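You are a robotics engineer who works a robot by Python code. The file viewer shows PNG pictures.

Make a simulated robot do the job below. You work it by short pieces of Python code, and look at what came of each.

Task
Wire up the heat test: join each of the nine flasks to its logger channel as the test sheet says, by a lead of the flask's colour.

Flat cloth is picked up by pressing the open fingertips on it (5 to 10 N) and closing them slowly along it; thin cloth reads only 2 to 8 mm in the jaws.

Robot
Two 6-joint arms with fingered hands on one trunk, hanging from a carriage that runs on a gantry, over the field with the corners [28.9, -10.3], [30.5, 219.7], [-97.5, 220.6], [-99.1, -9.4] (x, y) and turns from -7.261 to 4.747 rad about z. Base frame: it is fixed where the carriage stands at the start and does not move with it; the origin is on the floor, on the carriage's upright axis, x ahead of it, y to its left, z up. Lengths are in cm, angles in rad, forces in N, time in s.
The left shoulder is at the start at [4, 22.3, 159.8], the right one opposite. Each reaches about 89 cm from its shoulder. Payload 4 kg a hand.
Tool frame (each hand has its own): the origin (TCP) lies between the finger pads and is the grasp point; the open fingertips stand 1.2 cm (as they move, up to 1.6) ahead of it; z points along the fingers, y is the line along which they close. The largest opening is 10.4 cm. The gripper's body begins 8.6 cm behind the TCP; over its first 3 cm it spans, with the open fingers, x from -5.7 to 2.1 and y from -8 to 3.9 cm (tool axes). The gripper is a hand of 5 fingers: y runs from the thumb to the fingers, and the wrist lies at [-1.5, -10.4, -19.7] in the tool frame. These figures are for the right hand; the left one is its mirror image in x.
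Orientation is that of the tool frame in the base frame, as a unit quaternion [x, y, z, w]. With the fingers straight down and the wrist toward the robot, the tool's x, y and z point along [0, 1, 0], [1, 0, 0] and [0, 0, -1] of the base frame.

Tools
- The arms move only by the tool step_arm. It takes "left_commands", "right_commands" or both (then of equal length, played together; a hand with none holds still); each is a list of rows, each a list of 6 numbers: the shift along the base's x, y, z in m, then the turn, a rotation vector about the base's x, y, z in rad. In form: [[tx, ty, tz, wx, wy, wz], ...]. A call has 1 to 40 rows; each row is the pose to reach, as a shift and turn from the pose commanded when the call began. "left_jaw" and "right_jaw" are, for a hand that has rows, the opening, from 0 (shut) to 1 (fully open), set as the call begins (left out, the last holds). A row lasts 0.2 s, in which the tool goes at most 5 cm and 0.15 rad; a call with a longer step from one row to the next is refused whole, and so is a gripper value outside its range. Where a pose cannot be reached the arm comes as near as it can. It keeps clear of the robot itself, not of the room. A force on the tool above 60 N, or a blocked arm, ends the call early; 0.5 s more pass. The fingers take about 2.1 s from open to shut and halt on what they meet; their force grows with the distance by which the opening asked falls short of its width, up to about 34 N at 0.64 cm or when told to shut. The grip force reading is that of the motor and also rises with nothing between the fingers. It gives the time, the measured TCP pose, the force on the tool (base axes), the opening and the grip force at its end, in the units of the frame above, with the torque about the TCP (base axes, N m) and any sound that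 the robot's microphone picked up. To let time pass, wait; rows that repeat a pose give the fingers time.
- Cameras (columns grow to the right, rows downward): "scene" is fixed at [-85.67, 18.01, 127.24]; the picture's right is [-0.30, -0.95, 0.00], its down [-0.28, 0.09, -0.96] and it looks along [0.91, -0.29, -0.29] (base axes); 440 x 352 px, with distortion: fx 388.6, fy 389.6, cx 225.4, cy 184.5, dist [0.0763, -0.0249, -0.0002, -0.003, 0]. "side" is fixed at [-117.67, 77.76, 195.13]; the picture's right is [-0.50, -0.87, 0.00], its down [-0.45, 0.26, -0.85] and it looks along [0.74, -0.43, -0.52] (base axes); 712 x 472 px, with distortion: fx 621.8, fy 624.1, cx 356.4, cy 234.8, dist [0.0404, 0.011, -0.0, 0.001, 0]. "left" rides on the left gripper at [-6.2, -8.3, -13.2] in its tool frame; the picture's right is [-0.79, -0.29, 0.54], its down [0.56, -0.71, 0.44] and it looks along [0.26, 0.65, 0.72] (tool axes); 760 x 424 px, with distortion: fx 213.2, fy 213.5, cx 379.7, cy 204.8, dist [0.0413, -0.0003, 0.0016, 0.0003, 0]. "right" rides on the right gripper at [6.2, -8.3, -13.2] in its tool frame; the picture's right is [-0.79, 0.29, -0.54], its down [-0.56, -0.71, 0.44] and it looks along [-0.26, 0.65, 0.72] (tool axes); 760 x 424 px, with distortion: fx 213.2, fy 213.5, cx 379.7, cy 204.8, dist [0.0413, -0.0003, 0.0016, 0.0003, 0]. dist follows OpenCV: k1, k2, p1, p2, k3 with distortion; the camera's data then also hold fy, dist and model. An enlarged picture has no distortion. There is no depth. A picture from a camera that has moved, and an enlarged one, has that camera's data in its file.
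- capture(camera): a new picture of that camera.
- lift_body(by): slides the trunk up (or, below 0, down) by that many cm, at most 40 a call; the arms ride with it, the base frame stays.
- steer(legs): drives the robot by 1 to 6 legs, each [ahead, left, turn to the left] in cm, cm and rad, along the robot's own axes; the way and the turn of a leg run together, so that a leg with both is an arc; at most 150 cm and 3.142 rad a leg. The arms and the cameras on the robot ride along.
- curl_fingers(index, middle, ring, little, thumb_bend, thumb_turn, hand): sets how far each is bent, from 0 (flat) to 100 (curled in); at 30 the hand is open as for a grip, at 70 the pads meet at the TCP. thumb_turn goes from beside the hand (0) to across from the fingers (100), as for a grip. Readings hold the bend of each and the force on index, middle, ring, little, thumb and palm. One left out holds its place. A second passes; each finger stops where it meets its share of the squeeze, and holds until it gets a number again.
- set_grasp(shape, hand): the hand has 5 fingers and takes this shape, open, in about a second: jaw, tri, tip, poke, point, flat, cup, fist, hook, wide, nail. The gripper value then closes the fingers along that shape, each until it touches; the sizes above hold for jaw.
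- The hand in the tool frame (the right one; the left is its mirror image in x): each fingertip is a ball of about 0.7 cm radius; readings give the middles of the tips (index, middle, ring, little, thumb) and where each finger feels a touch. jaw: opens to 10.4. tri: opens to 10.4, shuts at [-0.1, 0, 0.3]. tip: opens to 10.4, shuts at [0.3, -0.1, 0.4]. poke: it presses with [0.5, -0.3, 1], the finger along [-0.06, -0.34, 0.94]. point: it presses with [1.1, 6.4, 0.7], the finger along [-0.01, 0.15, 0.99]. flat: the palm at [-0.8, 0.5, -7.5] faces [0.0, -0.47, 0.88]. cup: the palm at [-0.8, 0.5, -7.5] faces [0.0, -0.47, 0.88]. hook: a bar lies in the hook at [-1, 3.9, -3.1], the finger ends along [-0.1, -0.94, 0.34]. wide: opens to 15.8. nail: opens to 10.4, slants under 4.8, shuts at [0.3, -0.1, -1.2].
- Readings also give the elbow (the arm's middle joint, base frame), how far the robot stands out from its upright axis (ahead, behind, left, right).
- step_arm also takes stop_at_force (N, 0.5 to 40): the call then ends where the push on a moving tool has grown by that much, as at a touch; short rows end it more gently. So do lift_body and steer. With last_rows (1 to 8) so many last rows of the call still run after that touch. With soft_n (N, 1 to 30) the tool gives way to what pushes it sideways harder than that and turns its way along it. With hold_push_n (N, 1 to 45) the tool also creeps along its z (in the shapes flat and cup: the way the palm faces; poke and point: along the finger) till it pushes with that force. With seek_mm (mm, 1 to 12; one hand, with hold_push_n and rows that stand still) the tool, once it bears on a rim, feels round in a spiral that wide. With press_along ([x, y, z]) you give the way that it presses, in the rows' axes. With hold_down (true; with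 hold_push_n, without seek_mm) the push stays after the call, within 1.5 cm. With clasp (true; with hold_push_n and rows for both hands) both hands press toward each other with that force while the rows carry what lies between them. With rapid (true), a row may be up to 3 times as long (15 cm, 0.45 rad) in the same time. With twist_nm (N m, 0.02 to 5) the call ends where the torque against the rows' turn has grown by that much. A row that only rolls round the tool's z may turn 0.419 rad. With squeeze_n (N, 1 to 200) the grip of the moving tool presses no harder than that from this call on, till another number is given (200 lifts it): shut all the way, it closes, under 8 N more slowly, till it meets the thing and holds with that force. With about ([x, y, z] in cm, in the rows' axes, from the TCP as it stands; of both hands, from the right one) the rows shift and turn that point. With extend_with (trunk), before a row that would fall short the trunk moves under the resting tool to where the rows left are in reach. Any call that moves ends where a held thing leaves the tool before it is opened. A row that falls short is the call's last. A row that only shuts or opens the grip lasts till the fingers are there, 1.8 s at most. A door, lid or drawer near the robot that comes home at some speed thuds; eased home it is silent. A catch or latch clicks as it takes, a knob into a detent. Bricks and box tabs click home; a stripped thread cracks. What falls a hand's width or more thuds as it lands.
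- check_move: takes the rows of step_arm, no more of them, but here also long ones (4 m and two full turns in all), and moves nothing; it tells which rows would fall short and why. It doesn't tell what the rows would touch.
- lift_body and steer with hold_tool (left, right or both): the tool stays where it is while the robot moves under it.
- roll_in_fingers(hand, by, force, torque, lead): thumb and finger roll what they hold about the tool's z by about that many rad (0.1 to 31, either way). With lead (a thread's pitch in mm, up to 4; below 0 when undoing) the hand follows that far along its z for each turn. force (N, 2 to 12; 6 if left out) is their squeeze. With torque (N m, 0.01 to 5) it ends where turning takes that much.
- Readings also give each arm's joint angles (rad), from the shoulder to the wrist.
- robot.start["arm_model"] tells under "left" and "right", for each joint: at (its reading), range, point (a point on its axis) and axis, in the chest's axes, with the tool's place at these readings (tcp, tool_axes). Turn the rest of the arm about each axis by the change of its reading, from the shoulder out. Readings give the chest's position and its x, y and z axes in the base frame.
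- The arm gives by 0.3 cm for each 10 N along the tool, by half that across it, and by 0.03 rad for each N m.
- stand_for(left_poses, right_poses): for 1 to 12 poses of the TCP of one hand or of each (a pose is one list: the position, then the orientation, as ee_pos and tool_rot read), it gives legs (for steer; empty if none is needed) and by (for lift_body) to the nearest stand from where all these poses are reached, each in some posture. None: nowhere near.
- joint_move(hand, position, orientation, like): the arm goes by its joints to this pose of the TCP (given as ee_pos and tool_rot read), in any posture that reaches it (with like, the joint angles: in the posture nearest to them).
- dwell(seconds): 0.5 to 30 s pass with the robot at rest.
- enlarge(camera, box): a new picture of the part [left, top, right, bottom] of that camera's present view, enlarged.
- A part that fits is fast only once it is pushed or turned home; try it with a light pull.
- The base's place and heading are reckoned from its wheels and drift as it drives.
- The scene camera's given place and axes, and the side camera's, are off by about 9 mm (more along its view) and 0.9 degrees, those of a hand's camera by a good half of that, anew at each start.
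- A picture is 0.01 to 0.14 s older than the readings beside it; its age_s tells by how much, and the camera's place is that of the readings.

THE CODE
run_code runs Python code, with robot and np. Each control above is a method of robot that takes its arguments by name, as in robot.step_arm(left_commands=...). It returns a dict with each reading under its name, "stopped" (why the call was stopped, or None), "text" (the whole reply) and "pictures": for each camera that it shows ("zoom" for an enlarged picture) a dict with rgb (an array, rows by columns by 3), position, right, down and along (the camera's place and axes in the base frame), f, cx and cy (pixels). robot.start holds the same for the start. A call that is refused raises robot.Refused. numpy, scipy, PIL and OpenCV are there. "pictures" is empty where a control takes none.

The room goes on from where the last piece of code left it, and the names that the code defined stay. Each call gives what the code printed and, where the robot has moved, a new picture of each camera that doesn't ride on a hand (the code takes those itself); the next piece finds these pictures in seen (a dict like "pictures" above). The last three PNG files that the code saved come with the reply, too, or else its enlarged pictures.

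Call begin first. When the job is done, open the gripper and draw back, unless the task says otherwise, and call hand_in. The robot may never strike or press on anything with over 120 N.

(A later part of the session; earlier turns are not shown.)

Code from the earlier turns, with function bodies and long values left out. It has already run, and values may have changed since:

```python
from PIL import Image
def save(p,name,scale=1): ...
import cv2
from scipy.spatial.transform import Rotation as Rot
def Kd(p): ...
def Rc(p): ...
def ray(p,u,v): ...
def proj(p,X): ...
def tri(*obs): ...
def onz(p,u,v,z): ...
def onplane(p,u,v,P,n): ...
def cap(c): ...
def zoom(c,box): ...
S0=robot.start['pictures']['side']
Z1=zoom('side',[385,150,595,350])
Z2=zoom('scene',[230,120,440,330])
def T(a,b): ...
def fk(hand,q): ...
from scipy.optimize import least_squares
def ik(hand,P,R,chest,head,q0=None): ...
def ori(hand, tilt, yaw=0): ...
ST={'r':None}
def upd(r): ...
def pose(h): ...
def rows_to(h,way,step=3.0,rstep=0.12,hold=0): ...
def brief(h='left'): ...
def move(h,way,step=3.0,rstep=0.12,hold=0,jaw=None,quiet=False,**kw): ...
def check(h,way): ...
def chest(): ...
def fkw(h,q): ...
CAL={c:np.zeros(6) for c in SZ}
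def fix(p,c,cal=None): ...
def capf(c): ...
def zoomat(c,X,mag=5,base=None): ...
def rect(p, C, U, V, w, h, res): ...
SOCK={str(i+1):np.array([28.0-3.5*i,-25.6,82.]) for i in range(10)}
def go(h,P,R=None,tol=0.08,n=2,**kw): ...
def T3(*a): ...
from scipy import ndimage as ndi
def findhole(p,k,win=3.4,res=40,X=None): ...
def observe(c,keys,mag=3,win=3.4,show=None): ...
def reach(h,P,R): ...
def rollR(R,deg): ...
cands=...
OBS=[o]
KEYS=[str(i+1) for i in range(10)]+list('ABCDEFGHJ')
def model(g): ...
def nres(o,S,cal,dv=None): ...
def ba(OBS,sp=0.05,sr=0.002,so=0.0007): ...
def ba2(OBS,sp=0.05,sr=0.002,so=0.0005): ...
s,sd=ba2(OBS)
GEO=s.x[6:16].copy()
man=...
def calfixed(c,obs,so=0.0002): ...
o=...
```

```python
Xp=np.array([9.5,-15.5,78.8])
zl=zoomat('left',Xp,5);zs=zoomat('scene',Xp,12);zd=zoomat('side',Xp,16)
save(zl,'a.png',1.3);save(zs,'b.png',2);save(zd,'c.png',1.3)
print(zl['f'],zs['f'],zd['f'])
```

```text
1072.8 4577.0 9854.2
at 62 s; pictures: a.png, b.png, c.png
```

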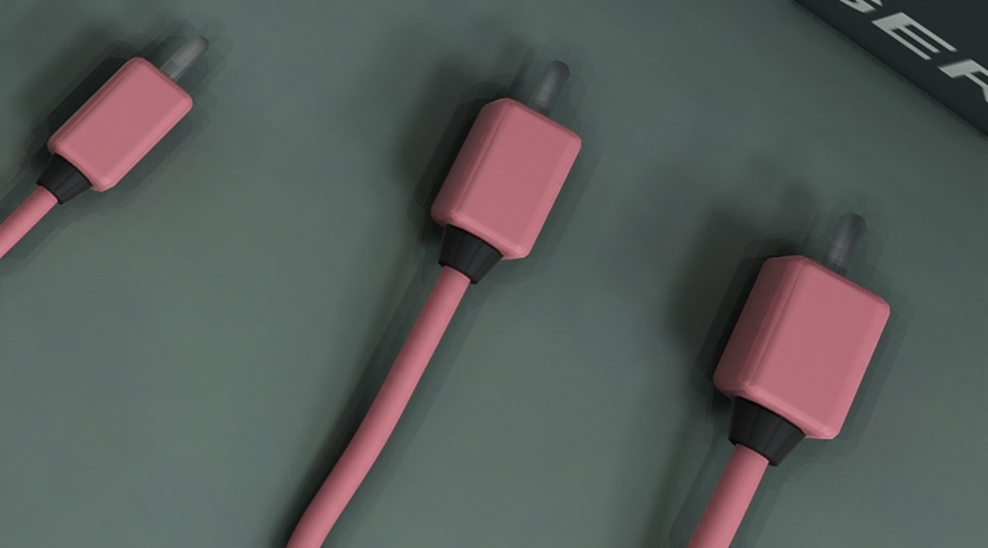

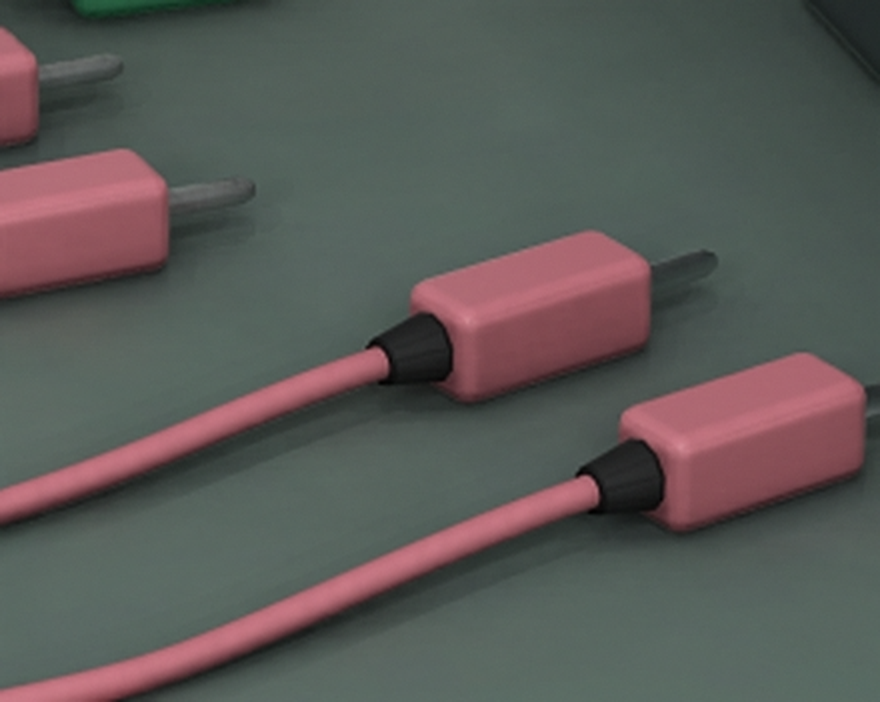

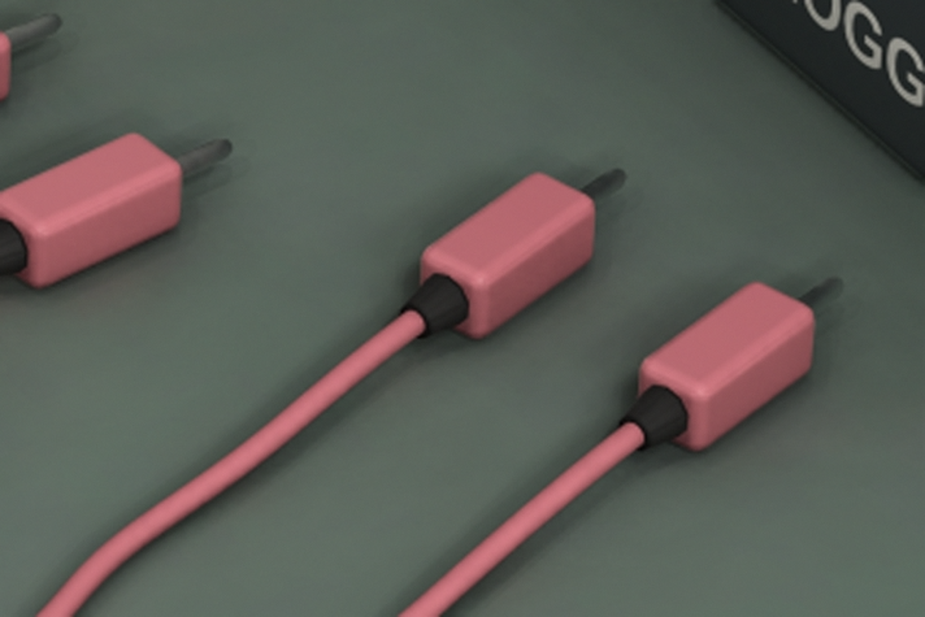

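```python
tipc=tri((zl,558/1.3,71/1.3),(zs,706/2,262/2),(zd,615/1.3,179/1.3));boot=tri((zl,457/1.3,272/1.3),(zs,376/2,364/2),(zd,412/1.3,322/1.3));print(tipc,boot,np.linalg.norm(tipc[0]-boot[0]))
def cmask(rgb,col):
    hsv=cv2.cvtColor(cv2.GaussianBlur(rgb,(3,3),0),cv2.COLOR_RGB2HSV).astype(int);h,s,v=hsv[...,0],hsv[...,1],hsv[...,2]
    if col=='red': return ((h>160)|(h<8))&(s>50)&(v>55)
    if col=='green': return (h>62)&(h<86)&(s>125)&(v>40)
    if col=='blue': return (h>96)&(h<114)&(s>115)&(v>50)
SPH=np.array([[x,y,z] for x in(-1,0,1) for y in(-1,0,1) for z in(-1,0,1) if (x,y,z)!=(0,0,0)],float);SPH/=np.linalg.norm(SPH,axis=1)[:,None]
CORN=np.array([[x,y,z] for x in(-1,1) for y in(-1,1) for z in(-1,1)],float)
def plugR(x):  # columns: axis (toward the pin), side, up ; yaw 0 = pin along -y
    return Rot.from_euler('z',x[3]-np.pi/2).as_matrix()@Rot.from_euler('y',-x[4]).as_matrix()@Rot.from_euler('x',x[5]).as_matrix()
def pproj(p,X):
    Xc=(X-p['position'])@Rc(p).T; return Xc[:,:2]/Xc[:,2:]*p['f']+[p['cx'],p['cy']]
def boxhull(p,C,R,D,rr=0.17):
    X=((CORN*(np.array(D)/2-rr))[:,None,:]+rr*SPH[None]).reshape(-1,3)@R.T+C
    uv=pproj(p,X); idx=cv2.convexHull(uv.astype(np.float32),returnPoints=False)[:,0]; return uv[idx]
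def sdist(H,pts):
    e=np.roll(H,-1,0)-H; n=np.c_[e[:,1],-e[:,0]]; n/=np.linalg.norm(n,axis=1)[:,None]+1e-12
    if np.mean(np.sum(n*(H-H.mean(0)),1))<0: n=-n
    return np.max(pts@n.T-np.sum(n*H,1),1)
def contour(p,col,C):
    m=cmask(p['rgb'],col).astype(np.uint8); sc=p['f']/np.dot(C-p['position'],p['along'])
    cs,_=cv2.findContours(m,cv2.RETR_LIST,cv2.CHAIN_APPROX_NONE); pts=np.vstack([c[:,0,:] for c in cs]).astype(float)
    return pts,sc
def drawplug(p,C,R,D,im=None,color=(255,255,0)):
    im=p['rgb'].copy() if im is None else im
    H=boxhull(p,C,R,D); cv2.polylines(im,[np.round(H*16).astype(np.int32)],True,color,1,cv2.LINE_AA,4)
    uv=pproj(p,np.array([C+R[:,0]*D[0]/2,C+R[:,0]*(D[0]/2+PIN),C-R[:,0]*(D[0]/2+0.8)]))
    cv2.line(im,tuple(np.round(uv[0]).astype(int)),tuple(np.round(uv[1]).astype(int)),color,1); cv2.circle(im,tuple(np.round(uv[2]).astype(int)),2,color,1)
    return im
PIN=1.4
ax=tipc[0]-boot[0];ax/=np.linalg.norm(ax);C=boot[0]+ax*2.2
x=np.r_[C,np.arctan2(ax[1],ax[0])+np.pi/2,2.8,1.5,1.3]
views=[zl,zs,zd];cs=[contour(p,'red',C) for p in views]
for thr in [0.3,0.15,0.08]:
    sel=[pts[np.abs(sdist(boxhull(p,x[:3],plugR([0,0,0,x[3],0,0]),x[4:7]),pts))<thr*sc] for p,(pts,sc) in zip(views,cs)]
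    f=lambda x:np.concatenate([(sdist(boxhull(p,x[:3]+(np.r_[x[7:9],0] if i==0 else 0),plugR([0,0,0,x[3],0,0]),x[4:7]),s_)+0.5)/sc for i,(p,s_,(_,sc)) in enumerate(zip(views,sel,cs))]+[x[7:9]*0.5])
    s=least_squares(f,np.r_[x[:7],0,0],loss='cauchy',f_scale=0.02);x=s.x;print(x,np.degrees(x[3]))
R=plugR([0,0,0,x[3],0,0]);print('tip centre in plug',R.T@(tipc[0]-x[:3]),R.T@(boot[0]-x[:3]))
for p,n in zip(views,'abc'): Image.fromarray(drawplug(p,x[:3],R,x[4:7])).save(n+'.png')
```

```text
(array([ 11.46, -19.54,  78.67]), [0.03, 0.01, 0.03]) (array([  9.98, -14.76,  78.64]), [0.1, 0.07, 0.03]) 5.0054061125573535
[ 10.58 -16.89  78.73   0.31   2.94   1.29   1.23   0.08  -0.14] 17.70962159919712
[ 10.58 -16.89  78.73   0.31   2.94   1.28   1.23   0.08  -0.14] 17.712422463933297
[ 10.58 -16.89  78.73   0.31   2.94   1.29   1.23   0.06  -0.09] 17.751365699158747
tip centre in plug [ 2.79  0.03 -0.06] [-2.21  0.09 -0.08]
at 62 s; pictures: a.png, b.png, c.png
```

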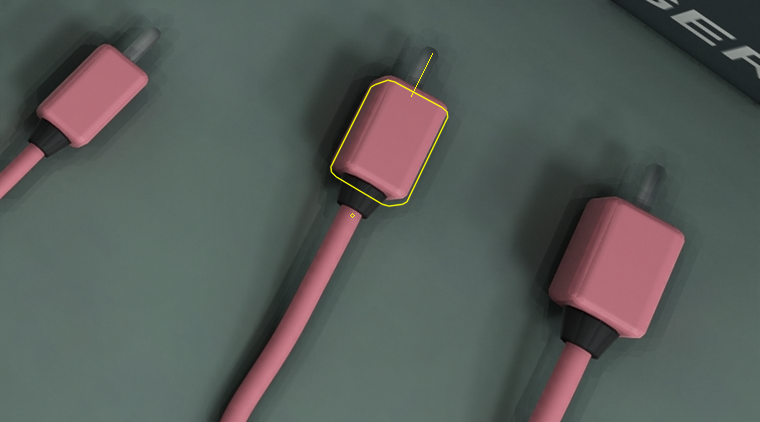

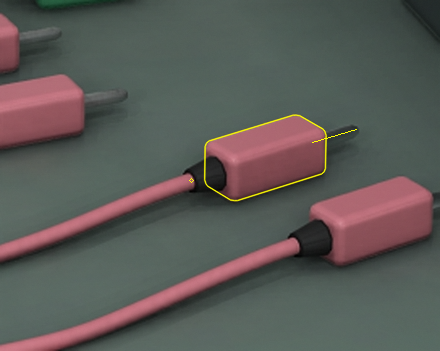

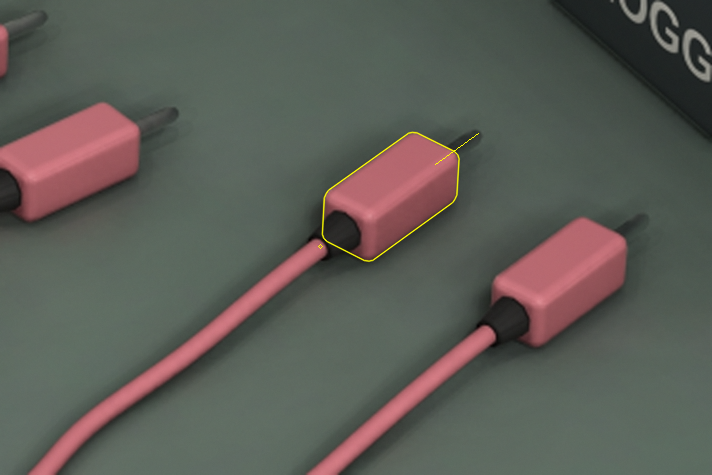

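```python
from PIL import ImageDraw
TZ=78.05; DIM=np.array([2.95,1.3,1.26]); PIN=1.5
def topmap(p,name=None,x0=-42,x1=60,y0=-36,y1=22,res=11,z=None,grid=5,marks=True):
    z=TZ+0.5 if z is None else z
    ps=p if isinstance(p,list) else [p]; im=None
    for q in ps:
        a,G=rect(q,[(x0+x1)/2,(y0+y1)/2,z],[-1,0,0],[0,1,0],x1-x0,y1-y0,res)
        if im is None: im=a
        else:
            m=ndi.binary_erosion(a.sum(2)>0,iterations=2); im[m]=a[m]
    I=Image.fromarray(im); d=ImageDraw.Draw(I)
    px=lambda x,y:((x1-x)*res,(y-y0)*res)
    for x in range(int(np.ceil(x0/grid))*grid,int(x1)+1,grid):
        d.text((px(x,y0)[0]-6,0),str(x),fill=(255,255,0))
        for y in range(int(np.ceil(y0/grid))*grid,int(y1)+1,grid):
            u,v=px(x,y); d.ellipse([u-1,v-1,u+1,v+1],fill=(255,255,0))
    for y in range(int(np.ceil(y0/grid))*grid,int(y1)+1,grid): d.text((0,px(x0,y)[1]-5),str(y),fill=(255,255,0))
    if marks:
        for k,S in SOCK.items(): d.text((px(S[0],S[1])[0]-3,px(S[0],S[1])[1]-5),k,fill=(0,255,255))
    if name: I.save(name)
    return I
topmap(fix(S0,'side'),'a.png')
```

```text
at 62 s; pictures: a.png
```

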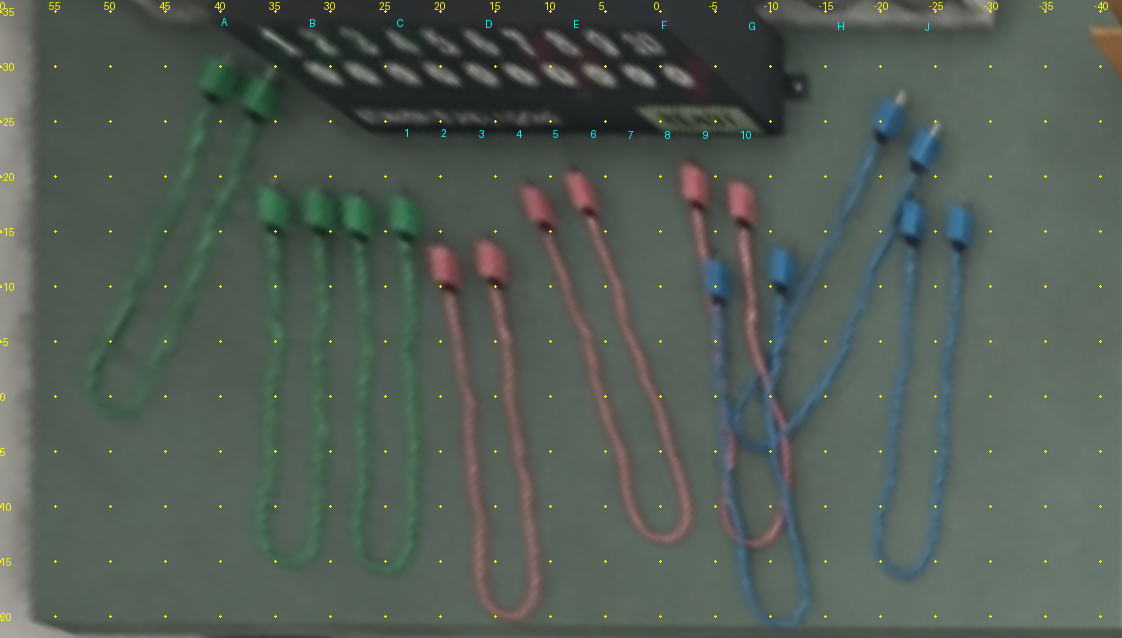

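```python
XF={'R':np.eye(3),'t':np.zeros(3)}   # my frame = R @ base + t
def pose(h):
    r=ST['r']; return XF['R']@np.array(r[h+'_ee_pos'],float)+XF['t'],XF['R']@Rot.from_quat(r[h+'_tool_rot']).as_matrix()
def chest():
    r=ST['r']; return XF['R']@np.array(r['chest position'])+XF['t'],XF['R']@np.array(r['chest axes']).T
def fix(p,c,cal=None):
    cal=CAL[c] if cal is None else cal
    R=Rc(p); u,s,vt=np.linalg.svd(R); R=u@vt; pos=np.array(p['position'],float)
    if c in('left','right'): R=R@XF['R'].T; pos=XF['R']@pos+XF['t']
    raw={k:v for k,v in p.items() if k!='rgb'}; raw['position']=pos; raw['right'],raw['down'],raw['along']=R
    q=dict(p); q['position']=pos+R.T@cal[:3]
    q['right'],q['down'],q['along']=Rot.from_rotvec(cal[3:]).as_matrix().T@R; q['raw']=raw; q['cam']=c
    return q
def rows_to(h,way,step=3.0,rstep=0.12,hold=0):
    P0,R0_=pose(h); rows=[];Pa,Ra=P0,R0_; B=XF['R'].T
    for P,R in way:
        P=np.array(P,float); R=Ra if R is None else R
        w=Rot.from_matrix(R@Ra.T).as_rotvec()
        n=int(max(1,np.ceil(np.linalg.norm(P-Pa)/step),np.ceil(np.linalg.norm(w)/rstep)))
        for i in range(1,n+1):
            s=i/n; Ri=Rot.from_rotvec(w*s).as_matrix()@Ra
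            rows.append(list(B@(Pa+(P-Pa)*s-P0)/100)+list(B@Rot.from_matrix(Ri@R0_.T).as_rotvec()))
        Pa,Ra=P,R
    rows+= [rows[-1]]*hold
    return [[float(x) for x in r] for r in rows]
def brief(h='left'):
    r=ST['r']
    print('t',r['time_s'],'P',pose(h)[0],'F',r[h+'_force'],'w',r[h+'_width'],'ff',r[h+'_finger forces'][:2],r[h+'_finger forces'][4],'stop',r['stopped'])
def reloc(keys=None,win=3.0,apply=True):
    o=observe('left',keys or KEYS,mag=3,win=win)
    if len(o)<3: print('reloc: too few',len(o)); return
    c0=pose('left')[0]; piv=chest()[0]
    def f(x):
        Rz=Rot.from_rotvec([x[4],x[5],x[3]]).as_matrix(); S={k:Rz.T@(v-c0-x[:3])+c0 for k,v in SOCK.items()}
        return np.concatenate([x[:2]/1.0,[x[2]/0.1,x[3]/0.02],x[4:]/0.002]+[nres(q,S,CAL['left'])/0.0007 for q in o])
    s=least_squares(f,np.zeros(6),loss='soft_l1'); x=s.x
    print('reloc',len(o),x[:3],np.round(x[3:],4),'rms',round(np.sqrt(np.mean(s.fun[6:]**2)),2))
    if apply:
        Rz=Rot.from_euler('z',x[3]).as_matrix(); XF['t']=Rz@(XF['t']-c0)+c0+np.r_[x[:2],0]; XF['R']=Rz@XF['R']
def drive(x,y,head=-1.64,**kw):
    c,A=chest(); h=np.arctan2(A[1,0],A[0,0]); d=A.T@(np.array([x,y,c[2]])-c); legs=[[float(d[0]),float(d[1]),0]]
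    if abs(head-h)>0.04: legs.append([0,0,float(head-h)])
    r=upd(robot.steer(legs=legs,**kw)); print('drive',chest()[0],r['stopped'])
save(cap('right'),'b.png')
print(ST['r']['right_ee_pos'])
drive(-32,38)
go('left',[16,-4,96],ori('left',25,-20),n=0); print(ST['r']['left_joint angles'],ST['r']['left_elbow'])
reloc()
save(cap('right'),'c.png');save(cap('left'),'a.png')
```

```text
[-57.69, 58.03, 67.9]
drive [-31.64  37.9  141.85] None
[-0.433, 0.661, 0.0, 1.932, -0.113, -1.079, 1.885] [12.14, 39.88, 116.07]
reloc 13 [-0.07  0.15 -0.06] [0. 0. 0.] rms 0.13
at 65 s; pictures: scene, side, b.png, c.png, a.png
```

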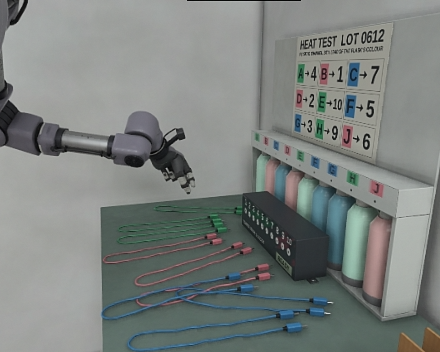

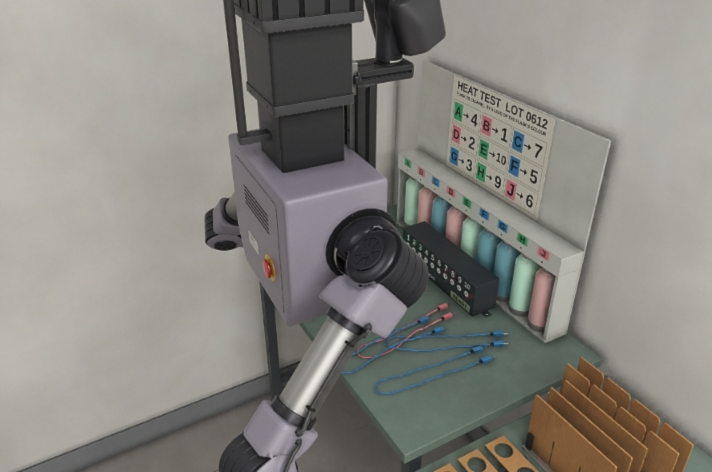

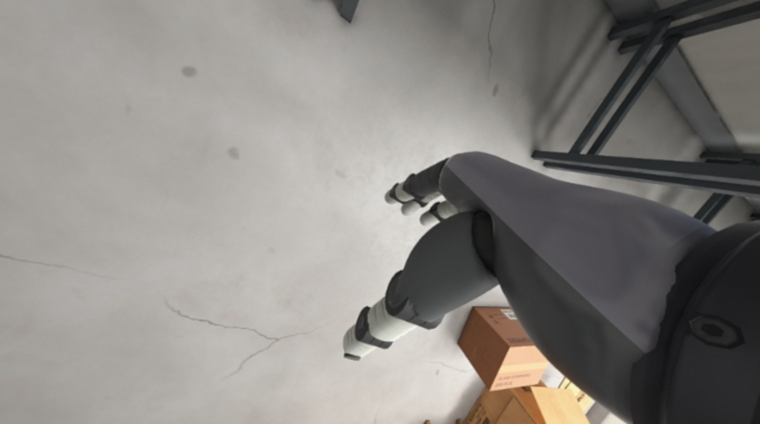

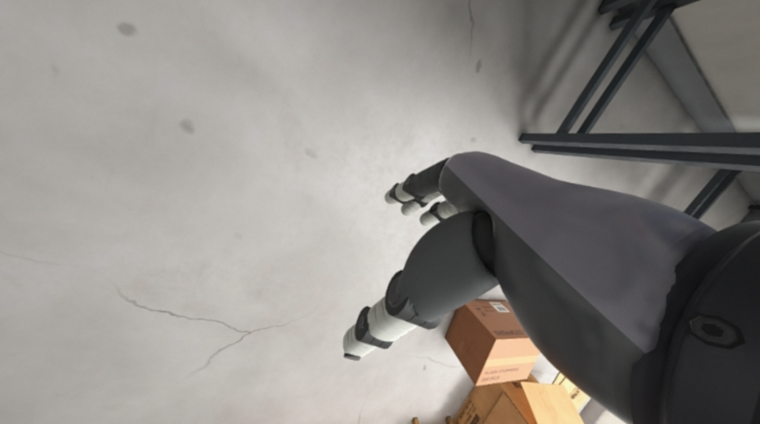

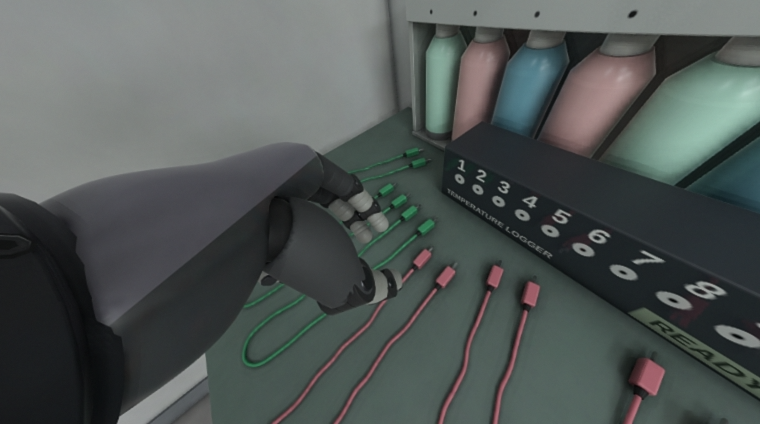

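```python
def Rz(d): return Rot.from_euler('z',d,degrees=True).as_matrix()
TILT,ROLL=6,-4
def gori(yaw=0,tilt=None,roll=None):   # roll<0: thumb side lower
    return Rz(yaw)@rollR(ori('left',TILT if tilt is None else tilt),ROLL if roll is None else roll)
print('thumb,index,middle heights',[(gori()@np.array(t)) for t in [[0,-1.6,0.22],[-0.7,1.5,0.39],[1.0,1.43,0.43]]])
def fitplug(views,col,x0,free=(0,1,3),prior=None,gates=(0.5,0.25,0.12,0.07),wts=None):
    x=np.array(x0,float); free=list(free); cs=[contour(p,col,x[:3]) for p in views]; wts=wts or [1]*len(views); x00=x.copy()
    for thr in gates:
        sel=[]
        for p,(pts,sc) in zip(views,cs):
            s_=pts[np.abs(sdist(boxhull(p,x[:3],plugR(x),DIM),pts))<max(thr*sc,1.5)]; sel.append(s_[::max(1,len(s_)//150)])
        def f(y):
            z=x.copy(); z[free]=y
            out=[w*(sdist(boxhull(p,z[:3],plugR(z),DIM),s_)+0.5)/sc for p,s_,(_,sc),w in zip(views,sel,cs,wts) if len(s_)]
            pr=np.array(prior if prior is not None else [2,2,2,1,1,1])[free]
            return np.concatenate(out+[0.04*(y-x00[free])/pr])
        s=least_squares(f,x[free],loss='cauchy',f_scale=max(0.025,thr/4)); x[free]=s.x
    return x,[len(q) for q in sel],round(float(np.sqrt(np.median(s.fun**2))),3)
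def crop(im,uv,w=330,h=330):
    l=int(np.clip(uv[0]-w/2,0,max(0,im.shape[1]-w)));t=int(np.clip(uv[1]-h/2,0,max(0,im.shape[0]-h))); o=np.zeros((h,w,3),np.uint8); c=im[t:t+h,l:l+w]; o[:c.shape[0],:c.shape[1]]=c; return o
def show(views,x,name='a.png',w=440,h=350):
    Image.fromarray(np.hstack([crop(drawplug(p,x[:3],plugR(x),DIM),pproj(p,x[None,:3])[0],w,h) for p in views])).save(name)
def blobpose(p,col,X,yaw):
    im,G=rect(p,[X[0],X[1],TZ+0.8],[-1,0,0],[0,1,0],7,7,20); m=ndi.binary_opening(cmask(im,col),iterations=1)
    d=ndi.distance_transform_edt(ndi.binary_fill_holes(m))>0.5*20; lab,n=ndi.label(d)
    if n==0: return np.array(X[:2])
    cs=[G[lab==i+1].mean(0)[:2] for i in range(n) if (lab==i+1).sum()>60] or [np.array(X[:2])]
    return min(cs,key=lambda c:np.linalg.norm(c-X[:2]))
def locate(col,xy,yaw,name='a.png',scene=True):
    X=np.array([xy[0],xy[1],TZ+0.63]); z=zoomat('left',X,4)
    c=blobpose(z,col,X,yaw)
    x,n,e=fitplug([z],col,[c[0],c[1],X[2],np.radians(yaw),0,0])
    vs=[z]
    if scene:
        zs=zoomat('scene',x[:3],10)
        if zs is not None:
            vs.append(zs); x2,n2,e2=fitplug(vs,col,x,free=(0,1,2,3,4,5),prior=[1,1,0.5,0.3,0.1,0.1],gates=(0.25,0.12,0.07)); print(' 2-view',x2[:3],np.degrees(x2[3:]),n2,e2)
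    print('plug',x[:3],np.degrees(x[3]).round(1),n,e); show(vs,x,name); return x
def hover(xy,yaw,h=7,back=3.0,jaw=0.2):
    P=np.array([xy[0],xy[1],TZ+h])+Rz(yaw)@np.array([0,back,0]); go('left',P,gori(yaw),jaw=jaw,n=1); print('q',ST['r']['left_joint angles'])
hover((15.3,-12),4)
x=locate('red',(15.3,-12),4)
save(cap('left'),'b.png')
```

```text
thumb,index,middle heights [array([-1.58, -0.02, -0.33]), array([ 1.52, -0.74, -0.21]), array([ 1.46,  0.95, -0.43])]
q [0.152, 0.223, 0.0, 1.196, -0.508, -1.361, 1.813]
 2-view [ 14.66 -11.93  78.79] [ 6.52 -0.02 -0.67] [278, 247] 0.01
plug [ 14.71 -11.95  78.68] 6.6 [166] 0.015
at 68 s; pictures: scene, side, a.png, b.png
```

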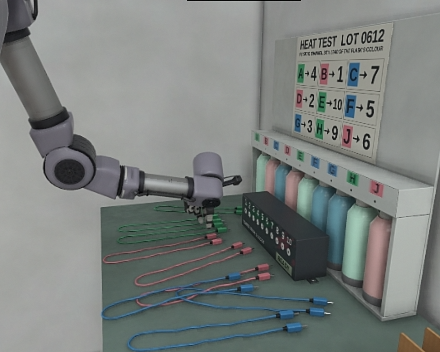

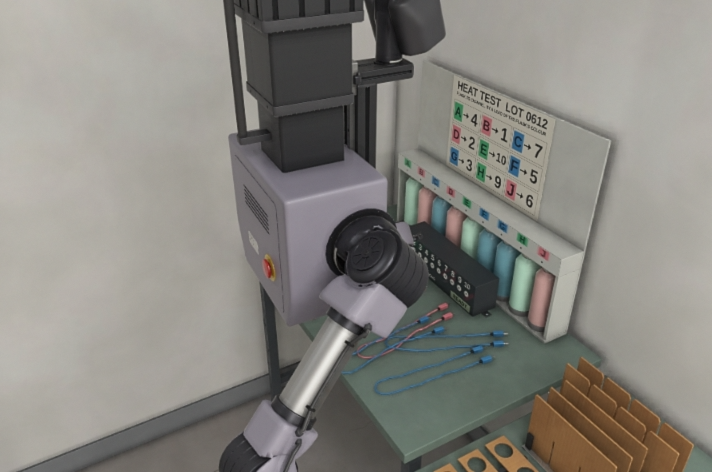

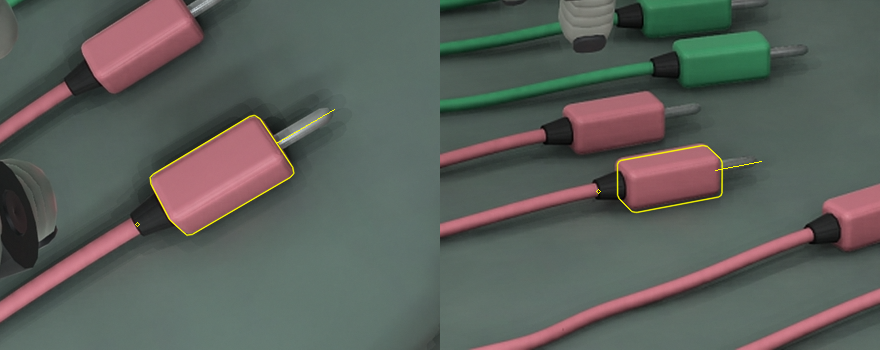

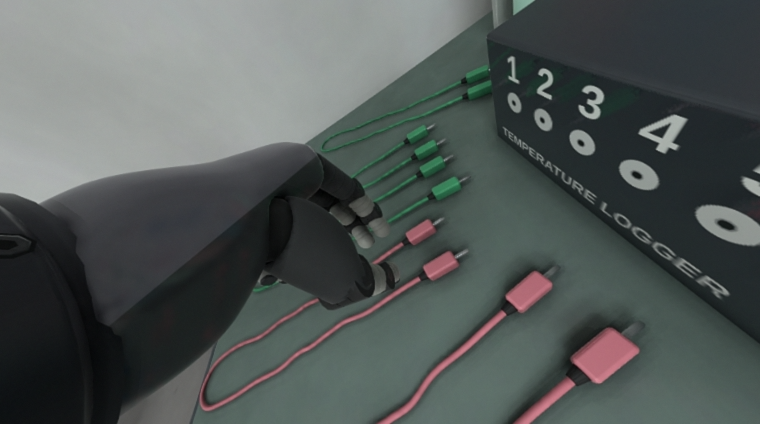

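```python
def straddle(x,back=0.15,side=0.0,tilt=None,roll=None):
    yaw=np.degrees(x[3]); R=gori(yaw,tilt,roll); P=x[:3]+Rz(yaw)@np.array([0.03+side,back,0])
    go('left',[P[0],P[1],TZ+4.2],R,n=1); go('left',[P[0],P[1],TZ+2.9],R,tol=0.06,n=2)
    r=move('left',[([P[0],P[1],TZ+0.8],R)],step=0.15,stop_at_force=2.0)
    return r
r=straddle(x)
print(r['text'])
save(zoomat('left',x[:3],3),'a.png');save(zoomat('scene',x[:3],10),'b.png',1.5)
```

```text
t 74.4 P [ 14.81 -11.78  79.4 ] F [-1.4, 0.7, -0.1] w 2.12 ff [0.0, 0.0] 0.4 stop stopped in row 14 (left hand): the force on the tool changed by as much as was asked; the commanded pose now lies on the row's line, as far along as the tool got
time_s: 74.4
left_ee_pos: [14.87, -11.93, 79.4]
left_tool_rot: [0.664, 0.746, -0.009, 0.062]
left_force: [-1.4, 0.7, -0.1]
left_ft_torque: [0.03, 0.01, 0.0]
left_width: 2.12
left_finger_force: 0.1
left_shape: tri
left_bend: [62.0, 62.0, 95.0, 96.0, 62.0, 100.0]
left_finger forces: [0.0, 0.0, 0.1, 0.1, 0.4, 0.0]
left_fingertips: [[-0.67, 1.83, 0.34], [0.99, 1.63, 0.43], [2.54, -0.76, -5.46], [4.23, -0.87, -6.22], [-0.04, -1.7, 0.36]]
left_touch: [-, -, -, -, [0.55, -1.98, 1.11]]
left_joint angles: [0.351, 0.178, 0.0, 0.723, -0.614, -1.154, 2.002]
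left_elbow: [-4.67, 17.58, 111.0]
right_ee_pos: [-69.58, 60.65, 67.93]
right_tool_rot: [0.907, -0.131, -0.043, -0.397]
right_force: [0.7, -0.3, -0.2]
right_ft_torque: [0.0, 0.02, -0.01]
right_width: 10.4
right_finger_force: 0.0
right_shape: jaw
right_bend: [30.0, 30.0, 30.0, 30.0, 30.0, 98.0]
right_finger forces: [0.0, 0.0, 0.1, 0.0, 0.0, 0.0]
right_fingertips: [[1.16, 5.79, 0.26], [-1.08, 5.89, 0.36], [-3.15, 5.92, 0.05], [-5.52, 5.56, -1.87], [-0.07, -5.94, 0.21]]
right_joint angles: [-0.897, 0.199, 0.0, 1.197, -0.007, -0.497, 0.309]
right_elbow: [-59.33, 60.39, 118.12]
left joints allow a turn about the tool's z of: [2.793, -0.524]
trunk travel left (down, up): [-59.1, 20.9]
robot x, y, heading: [-31.78, 38.07, -1.635]
stands out: [55.1, 27.5, 54.9, 46.8]
chest position: [-31.69, 37.95, 141.81]
chest axes: [[-0.0633, -0.998, 0.0], [0.998, -0.0633, 0.0], [0.0, 0.0, 1.0]]
stopped in row 14 (left hand): the force on the tool changed by as much as was asked; the commanded pose now lies on the row's line, as far along as the tool got
at 74 s; pictures: scene, side, a.png, b.png
```

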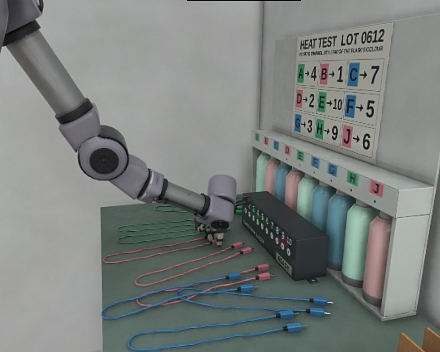

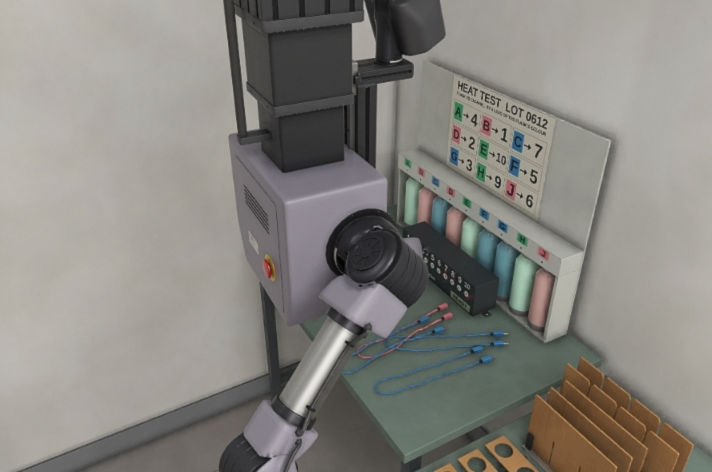

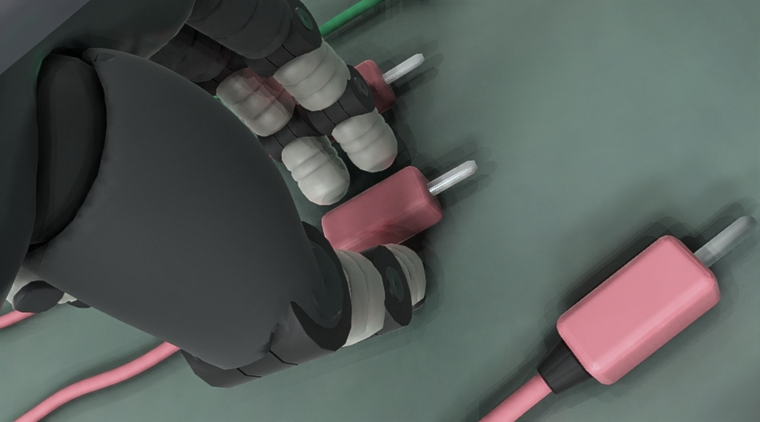

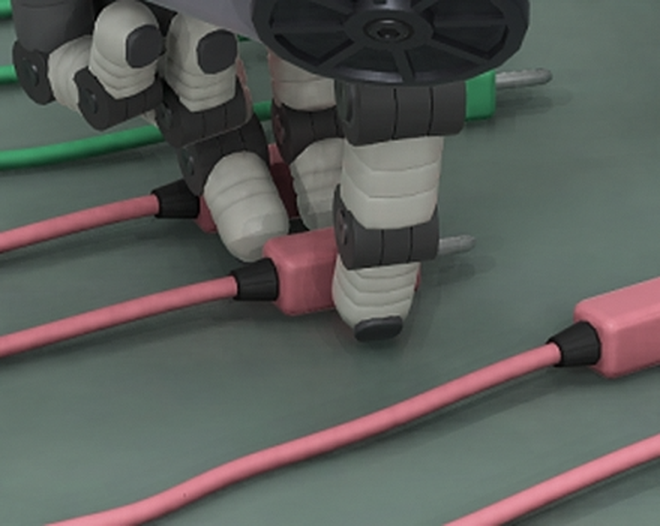

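```python
P,R=pose('left')
r=move('left',[(P+[0,0,0.03],R)],hold=6,jaw=0,squeeze_n=20)
print(r['left_fingertips'],r.get('left_touch'),r['left_finger_force'])
r=move('left',[(P+[0,0,4],R)],step=0.8)
print(r['left_fingertips'],r.get('left_touch'),r['left_finger_force'])
def xfrom(C,Rp):
    a=Rp[:,0]; yaw=np.arctan2(a[1],a[0])+np.pi/2; pit=np.arcsin(a[2]); R0=plugR([0,0,0,yaw,pit,0]); M=R0.T@Rp
    return np.r_[C,(yaw+np.pi)%(2*np.pi)-np.pi,pit,np.arctan2(M[2,1],M[1,1])]
HOLD={}
def sethold(x):
    P,R=pose('left'); HOLD['C']=R.T@(x[:3]-P); HOLD['R']=R.T@plugR(x)
def heldx():
    P,R=pose('left'); return xfrom(P+R@HOLD['C'],R@HOLD['R'])
x1=x.copy(); x1[:3]+=pose('left')[0]-P; x1[2]+=0.08
zl=zoomat('left',x1[:3],5); zs=zoomat('scene',x1[:3],14)
x2,n,e=fitplug([zl,zs],'red',x1,free=range(6),prior=[.3,.3,.3,.1,.1,.1],gates=(0.25,0.12,0.07))
print(x1[:3],np.degrees(x1[3:]),x2[:3],np.degrees(x2[3:]),n,e); show([zl,zs],x2,'a.png'); sethold(x2); print(HOLD)
save(zoomat('scene',x1[:3],4),'b.png',1.5)
```

```text
t 76.4 P [ 14.91 -11.79  79.33] F [0.3, 1.1, 0.0] w 0.85 ff [10.0, 7.7] 17.7 stop None
[[-0.62, 0.98, 0.39], [1.0, 1.09, 0.27], [2.74, -0.61, -6.44], [4.27, -0.75, -7.01], [0.03, -1.22, 0.16]] [[-0.66, 0.59, 0.5], [1.03, 0.57, 0.34], None, None, [0.07, -0.69, 0.33]] 19.9
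t 78.1 P [ 14.85 -11.58  83.52] F [0.8, 0.6, -0.6] w 0.85 ff [10.0, 7.6] 17.6 stop None
[[-0.62, 0.98, 0.39], [1.0, 1.09, 0.27], [2.7, -0.53, -6.5], [4.27, -0.75, -7.01], [0.03, -1.22, 0.16]] [[-0.6, 0.66, 0.4], [0.98, 0.62, 0.26], None, None, [0.02, -0.71, 0.28]] 19.8
[ 14.75 -11.75  82.88] [6.65 0.   0.  ] [ 14.63 -11.82  82.93] [ 8.93 -2.44  0.88] [82, 221] 0.009
{'C': array([-0.15, -0.28,  0.59]), 'R': array([[-0.99,  0.04, -0.15],
       [ 0.03,  1.  ,  0.05],
       [ 0.15,  0.05, -0.99]])}
at 78 s; pictures: scene, side, a.png, b.png
```

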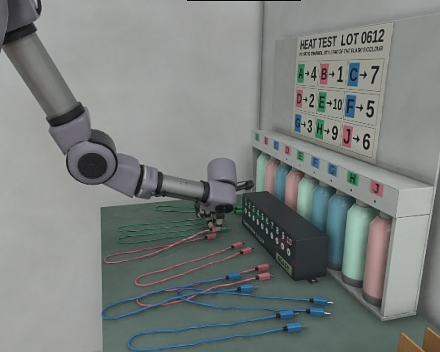

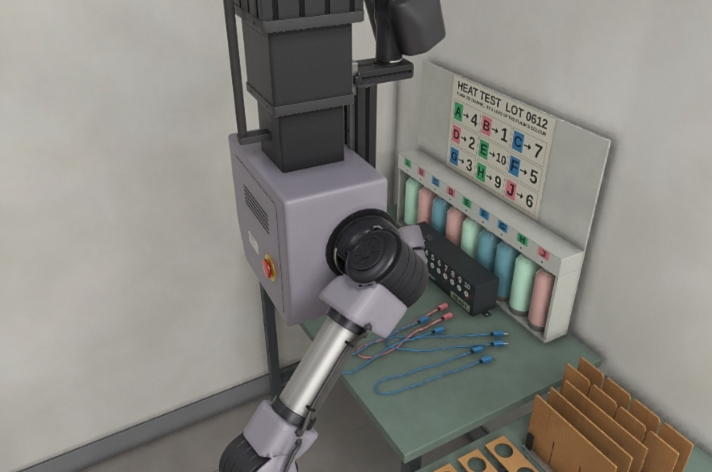

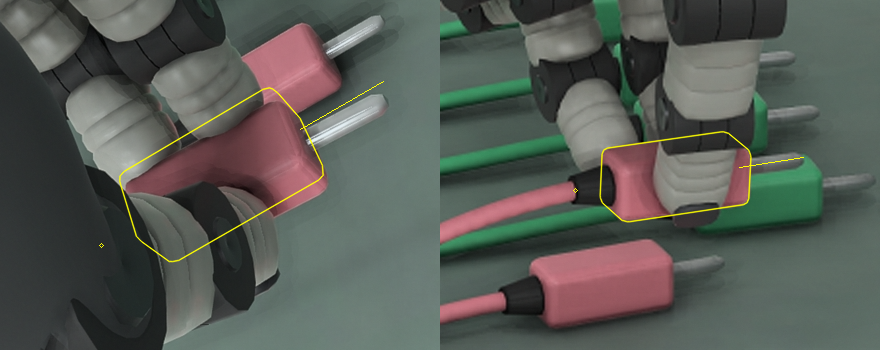

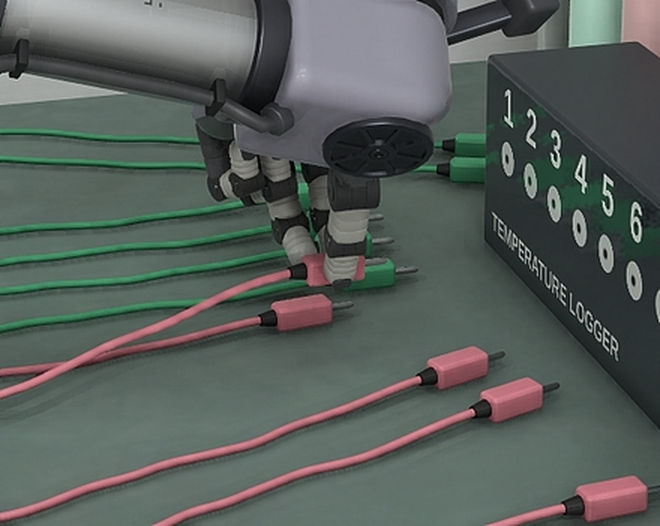

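```python
PIN=1.4;PR=0.2
def pinhull(p,x,a0=None):
    R=plugR(x); a0=DIM[0]/2 if a0 is None else a0
    e=np.array([x[:3]+R[:,0]*a0,x[:3]+R[:,0]*(DIM[0]/2+PIN-PR)]); uv=pproj(p,e); rad=PR*p['f']/((e-p['position'])@p['along'])
    # stretch of a ball off the optical axis
    Xc=(e-p['position'])@Rc(p).T; pts=[]
    for k in range(2):
        d=Xc[k]/np.linalg.norm(Xc[k]); a=np.cross(d,[0,1,0]);a/=np.linalg.norm(a);b=np.cross(d,a); t=np.linspace(0,2*np.pi,20,endpoint=False)
        Y=Xc[k]+PR*(np.cos(t)[:,None]*a+np.sin(t)[:,None]*b); pts.append(Y[:,:2]/Y[:,2:]*p['f']+[p['cx'],p['cy']])
    pts=np.vstack(pts); return pts[cv2.convexHull(pts.astype(np.float32),returnPoints=False)[:,0]],uv
def pinedges(p,x,rng):
    H,uv=pinhull(p,x); sc=p['f']/np.dot(x[:3]-p['position'],p['along']); ax=(uv[1]-uv[0]);L=np.linalg.norm(ax);ax/=L;nr=np.array([-ax[1],ax[0]])
    lab=cv2.GaussianBlur(cv2.cvtColor(p['rgb'],cv2.COLOR_RGB2LAB).astype(np.float32),(0,0),1.0)*np.array([1,2.5,2.5],np.float32)
    starts=[(uv[0]+ax*L*s,nr*g) for s in np.linspace(0.4,1,10) for g in(-1,1)]+[(uv[1],ax*np.cos(t)+nr*np.sin(t)) for t in np.linspace(-1.1,1.1,9)]
    out=[]
    for o,d in starts:
        ts=np.arange(0,(PR+0.25)*sc*1.6,0.5); sd=sdist(H,o+ts[:,None]*d); t0=ts[np.argmin(np.abs(sd))]
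        ts=np.arange(t0-rng*sc,t0+rng*sc,0.5); Q=(o+ts[:,None]*d).astype(np.float32)
        v=cv2.remap(lab,Q[None,:,0],Q[None,:,1],cv2.INTER_LINEAR)[0]; g=np.linalg.norm(v[4:]-v[:-4],axis=1)
        if len(g)<3 or g.max()<6: continue
        pk=[i for i in range(1,len(g)-1) if g[i]>=g[i-1] and g[i]>=g[i+1] and g[i]>0.55*g.max()]
        if pk: out.append(Q[pk[-1]+2])
    return np.array(out).reshape(-1,2)
def drawplug(p,C,R,D,im=None,color=(255,255,0)):
    im=p['rgb'].copy() if im is None else im
    for H in (boxhull(p,C,R,D),pinhull(p,xfrom(C,R))[0]): cv2.polylines(im,[np.round(H*16).astype(np.int32)],True,color,1,cv2.LINE_AA,4)
    return im
def touches():
    t=ST['r'].get('left_touch'); return [(i,np.array(t[i])) for i in(0,1,4) if t and t[i] is not None and not isinstance(t[i],str)]
def inhand(col,name='a.png',scene=True,x0=None):
    P,R=pose('left'); x=heldx() if x0 is None else np.array(x0); x00=x.copy()
    zl=zoomat('left',x[:3]+plugR(x)[:,0]*1.2,5); views=[zl]
    zs=zoomat('scene',x[:3]+plugR(x)[:,0]*1.0,12) if scene else None
    if zs is not None: views.append(zs)
    cs=[contour(p,col,x[:3]) for p in views]; tc=[(i,P+R@t) for i,t in touches()]; off=np.zeros(3)
    for thr in (0.2,0.15,0.1,0.06):
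        def xs(y,i): return y[:6]+(np.r_[y[6:9],0,0,0] if i else 0)
        y0=np.r_[x,off]; sel=[];pe=[]
        for i,(p,(pts,sc)) in enumerate(zip(views,cs)):
            s_=pts[np.abs(sdist(boxhull(p,xs(y0,i)[:3],plugR(x),DIM),pts))<thr*sc]; sel.append(s_[::max(1,len(s_)//70)]); pe.append(pinedges(p,xs(y0,i),thr))
        def f(y):
            out=[]; Rp=plugR(y)
            for i,(p,(_,sc)) in enumerate(zip(views,cs)):
                z=xs(y,i)
                if len(sel[i]): out.append((sdist(boxhull(p,z[:3],Rp,DIM),sel[i])+0.5)/sc)
                if len(pe[i]): out.append(sdist(pinhull(p,z)[0],pe[i])/sc)
            return np.concatenate(out)
        def g(y):
            Rp=plugR(y); r=f(y); s0=max(0.025,thr/4); r=np.sign(r)*s0*np.sqrt(np.log1p((r/s0)**2))
            return np.r_[r,[1.5*(np.dot(t-y[:3],Rp[:,1])-(-0.66 if i==4 else 0.66)) for i,t in tc],0.04*(y[:6]-x00)/[.3,.3,.3,.08,.08,.05],y[6:9]*0.25]
        s=least_squares(g,y0); x=s.x[:6]; off=s.x[6:9]
    ims=[crop(drawplug(p,xs(s.x,i)[:3],plugR(x),DIM),pproj(p,x[None,:3]+plugR(x)[:,0])[0],440,350) for i,p in enumerate(views)]
    if name: Image.fromarray(np.hstack(ims)).save(name)
    sethold(x); tip=HOLD['C']+HOLD['R'][:,0]*(DIM[0]/2+PIN)
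    print('held C',HOLD['C'],'tip',tip,'ypr',np.degrees(x[3:]).round(1),'scene off',off,[len(q) for q in sel+pe],round(float(np.median(np.abs(f(s.x)))),3))
    return x
def nominalhold():
    R=gori(0); HOLD['C']=R.T@np.array([-0.03,-0.15,-0.62]); HOLD['C'][1]=-0.03; HOLD['R']=R.T@plugR(np.zeros(6))
go('left',[13,-6,88],gori(3),n=0)
nominalhold(); print(HOLD['C'])
x=inhand('red'); print(touches())
```

```text
[-0.08 -0.03  0.63]
held C [-0.03 -0.1   0.92] tip [-2.88 -0.17  1.27] ypr [ 1.4 -0.6  1.2] scene off [ 0.08 -0.11  0.21] [93, 97, 27, 17] 0.009
[(0, array([-0.59,  0.57,  0.43])), (1, array([1.05, 0.63, 0.29])), (4, array([ 0.01, -0.73,  0.27]))]
at 79 s; pictures: scene, side, a.png
```

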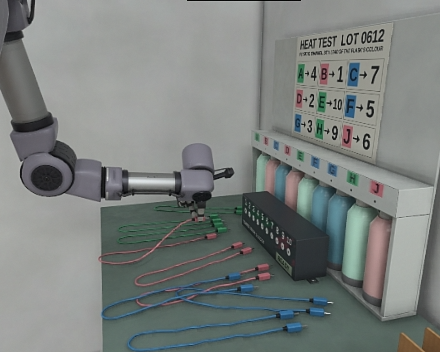

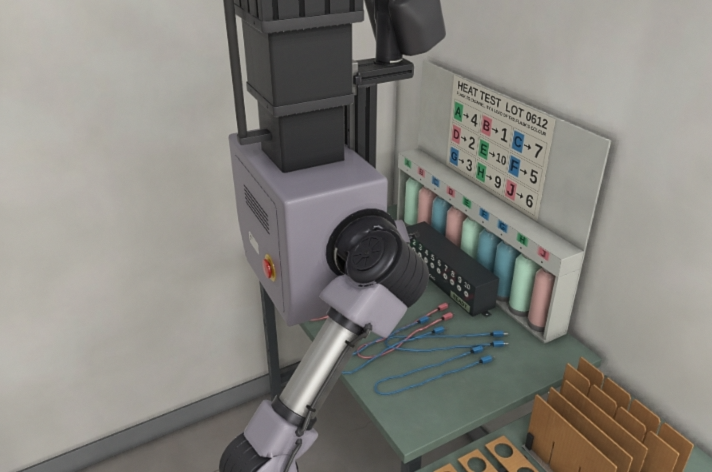

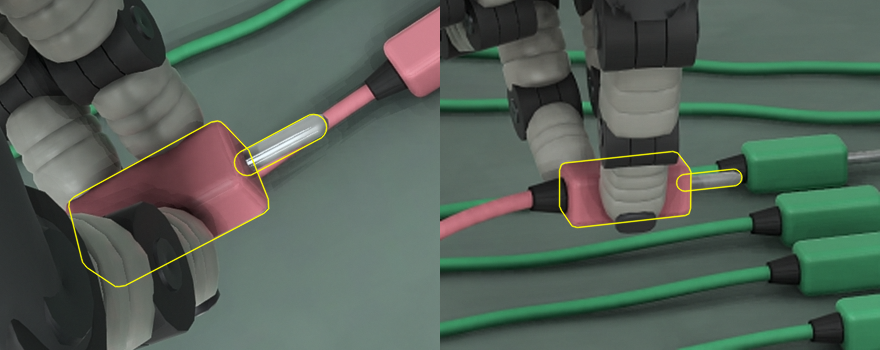

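```python
P,R=pose('left'); zl=zoomat('left',x[:3],5); raw=zl['raw']
m=Rc(zl)@(x[:3]-zl['position']); m/=np.linalg.norm(m)      # measured direction of the plug centre in the camera
camT=R.T@(raw['position']-P); camR=Rc(raw)@R
print(camT,camR)
def ba3(OBS,sp=0.06,sr=0.002,so=0.0005):
    n=len(OBS)
    def f(x):
        S=model(x[6:16]); out=[x[:3]/0.4,x[3:6]/0.01,[x[15]/0.001,(x[13]-3.4)/0.002,(x[14]-8)/0.004]]
        pos=camT+camR.T@x[:3]; R2=Rot.from_rotvec(x[3:6]).as_matrix().T@camR; d=R2.T@m; Q=pos+d*(0.62-pos[2])/d[2]
        out+=[[(Q[1]+0.04)/0.03,(Q[0]+0.1)/0.1,(x[8]-84.25)/0.06]]
        for i,o in enumerate(OBS):
            dv=x[16+6*i:22+6*i]; out+=[dv[:3]/sp,dv[3:]/sr]+[nres(q,S,x[:6],dv)/so for q in o]
        return np.concatenate(out)
    x0=np.r_[CAL['left'],GEO,np.zeros(6*n)]
    s=least_squares(f,x0,max_nfev=30); cov=np.linalg.inv(s.jac.T@s.jac)
    return s,np.sqrt(np.diag(cov))
s,sd=ba3(OBS)
np.set_printoptions(precision=4)
print(s.x[:6],sd[:6]);print(s.x[6:16],sd[6:16]);print(s.fun[9:12],np.abs(s.x[16:].reshape(-1,6)).max(0));print(s.cost)
np.set_printoptions(precision=2)
```

```text
[ -6.26  -8.22 -13.14] [[-0.79 -0.29  0.54]
 [ 0.56 -0.71  0.43]
 [ 0.26  0.64  0.72]]
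[-0.0536 -0.1981 -0.0173  0.0014  0.0016  0.014 ] [0.0495 0.0372 0.0526 0.001  0.0019 0.0019]
[ 23.2131 -24.1509  84.2254  39.8034 -34.2988 102.0145  -0.0093   3.3999   7.9974  -0.0001] [0.0429 0.0596 0.0471 0.0601 0.0682 0.0536 0.0023 0.0017 0.0036 0.0005]
[-0.8731 -1.244  -0.4095] [0.0981 0.0924 0.1421 0.0027 0.001  0.0013]
31.4504385115954
at 79 s; pictures: 200_zoom.png
```

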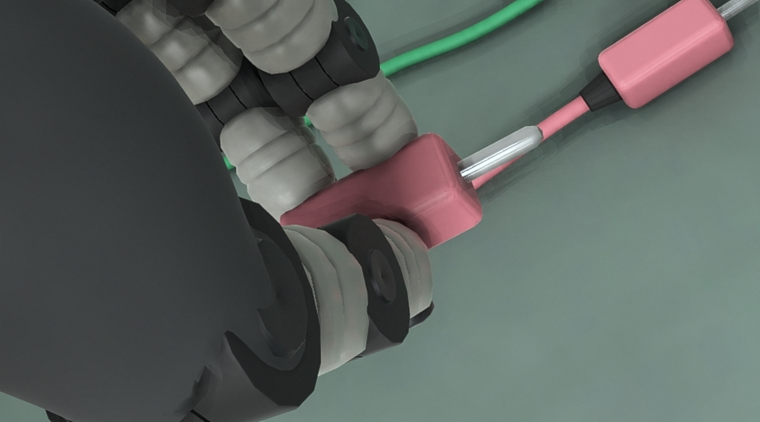

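```python
OLD=dict(SOCK); CAL['left']=s.x[:6].copy(); GEO=s.x[6:16].copy(); SOCK.update(model(GEO))
for c in ['scene','side']:
    base=robot.start['pictures'][c]; q=fix(base,c); raw=dict(q['raw']); obs=[]
    for k in KEYS:
        u,v=pproj(q,OLD[k][None])[0]; obs.append(dict(k=k,raw=raw,u=u,v=v))
    calfixed(c,obs,0.0001)
TZ=78.1
nominalhold(); x=inhand('red')
go('left',[14,0,90],gori(0),n=0); reloc()
print(reach('left',[14,7,79.4],gori(0)))
```

```text
scene 19 [-0.23 -0.25 -0.77  0.01  0.01 -0.  ] 8.32697331277584e-06
side 19 [-0.22 -0.25 -0.44 -0.01  0.    0.  ] 6.5858639572575255e-06
held C [-0.18 -0.09  0.65] tip [-3.03 -0.13  1.01] ypr [ 2.  -1.  -0.1] scene off [ 0.03 -0.04 -0.01] [75, 98, 24, 23] 0.01
reloc 4 [-0.   -0.15  0.02] [-0. -0. -0.] rms 0.07
(array([-0.32,  0.22,  0.  ,  1.48, -0.55, -1.22,  1.95]), np.float64(0.0), np.float64(0.62))
at 80 s; pictures: scene, side, a.png
```

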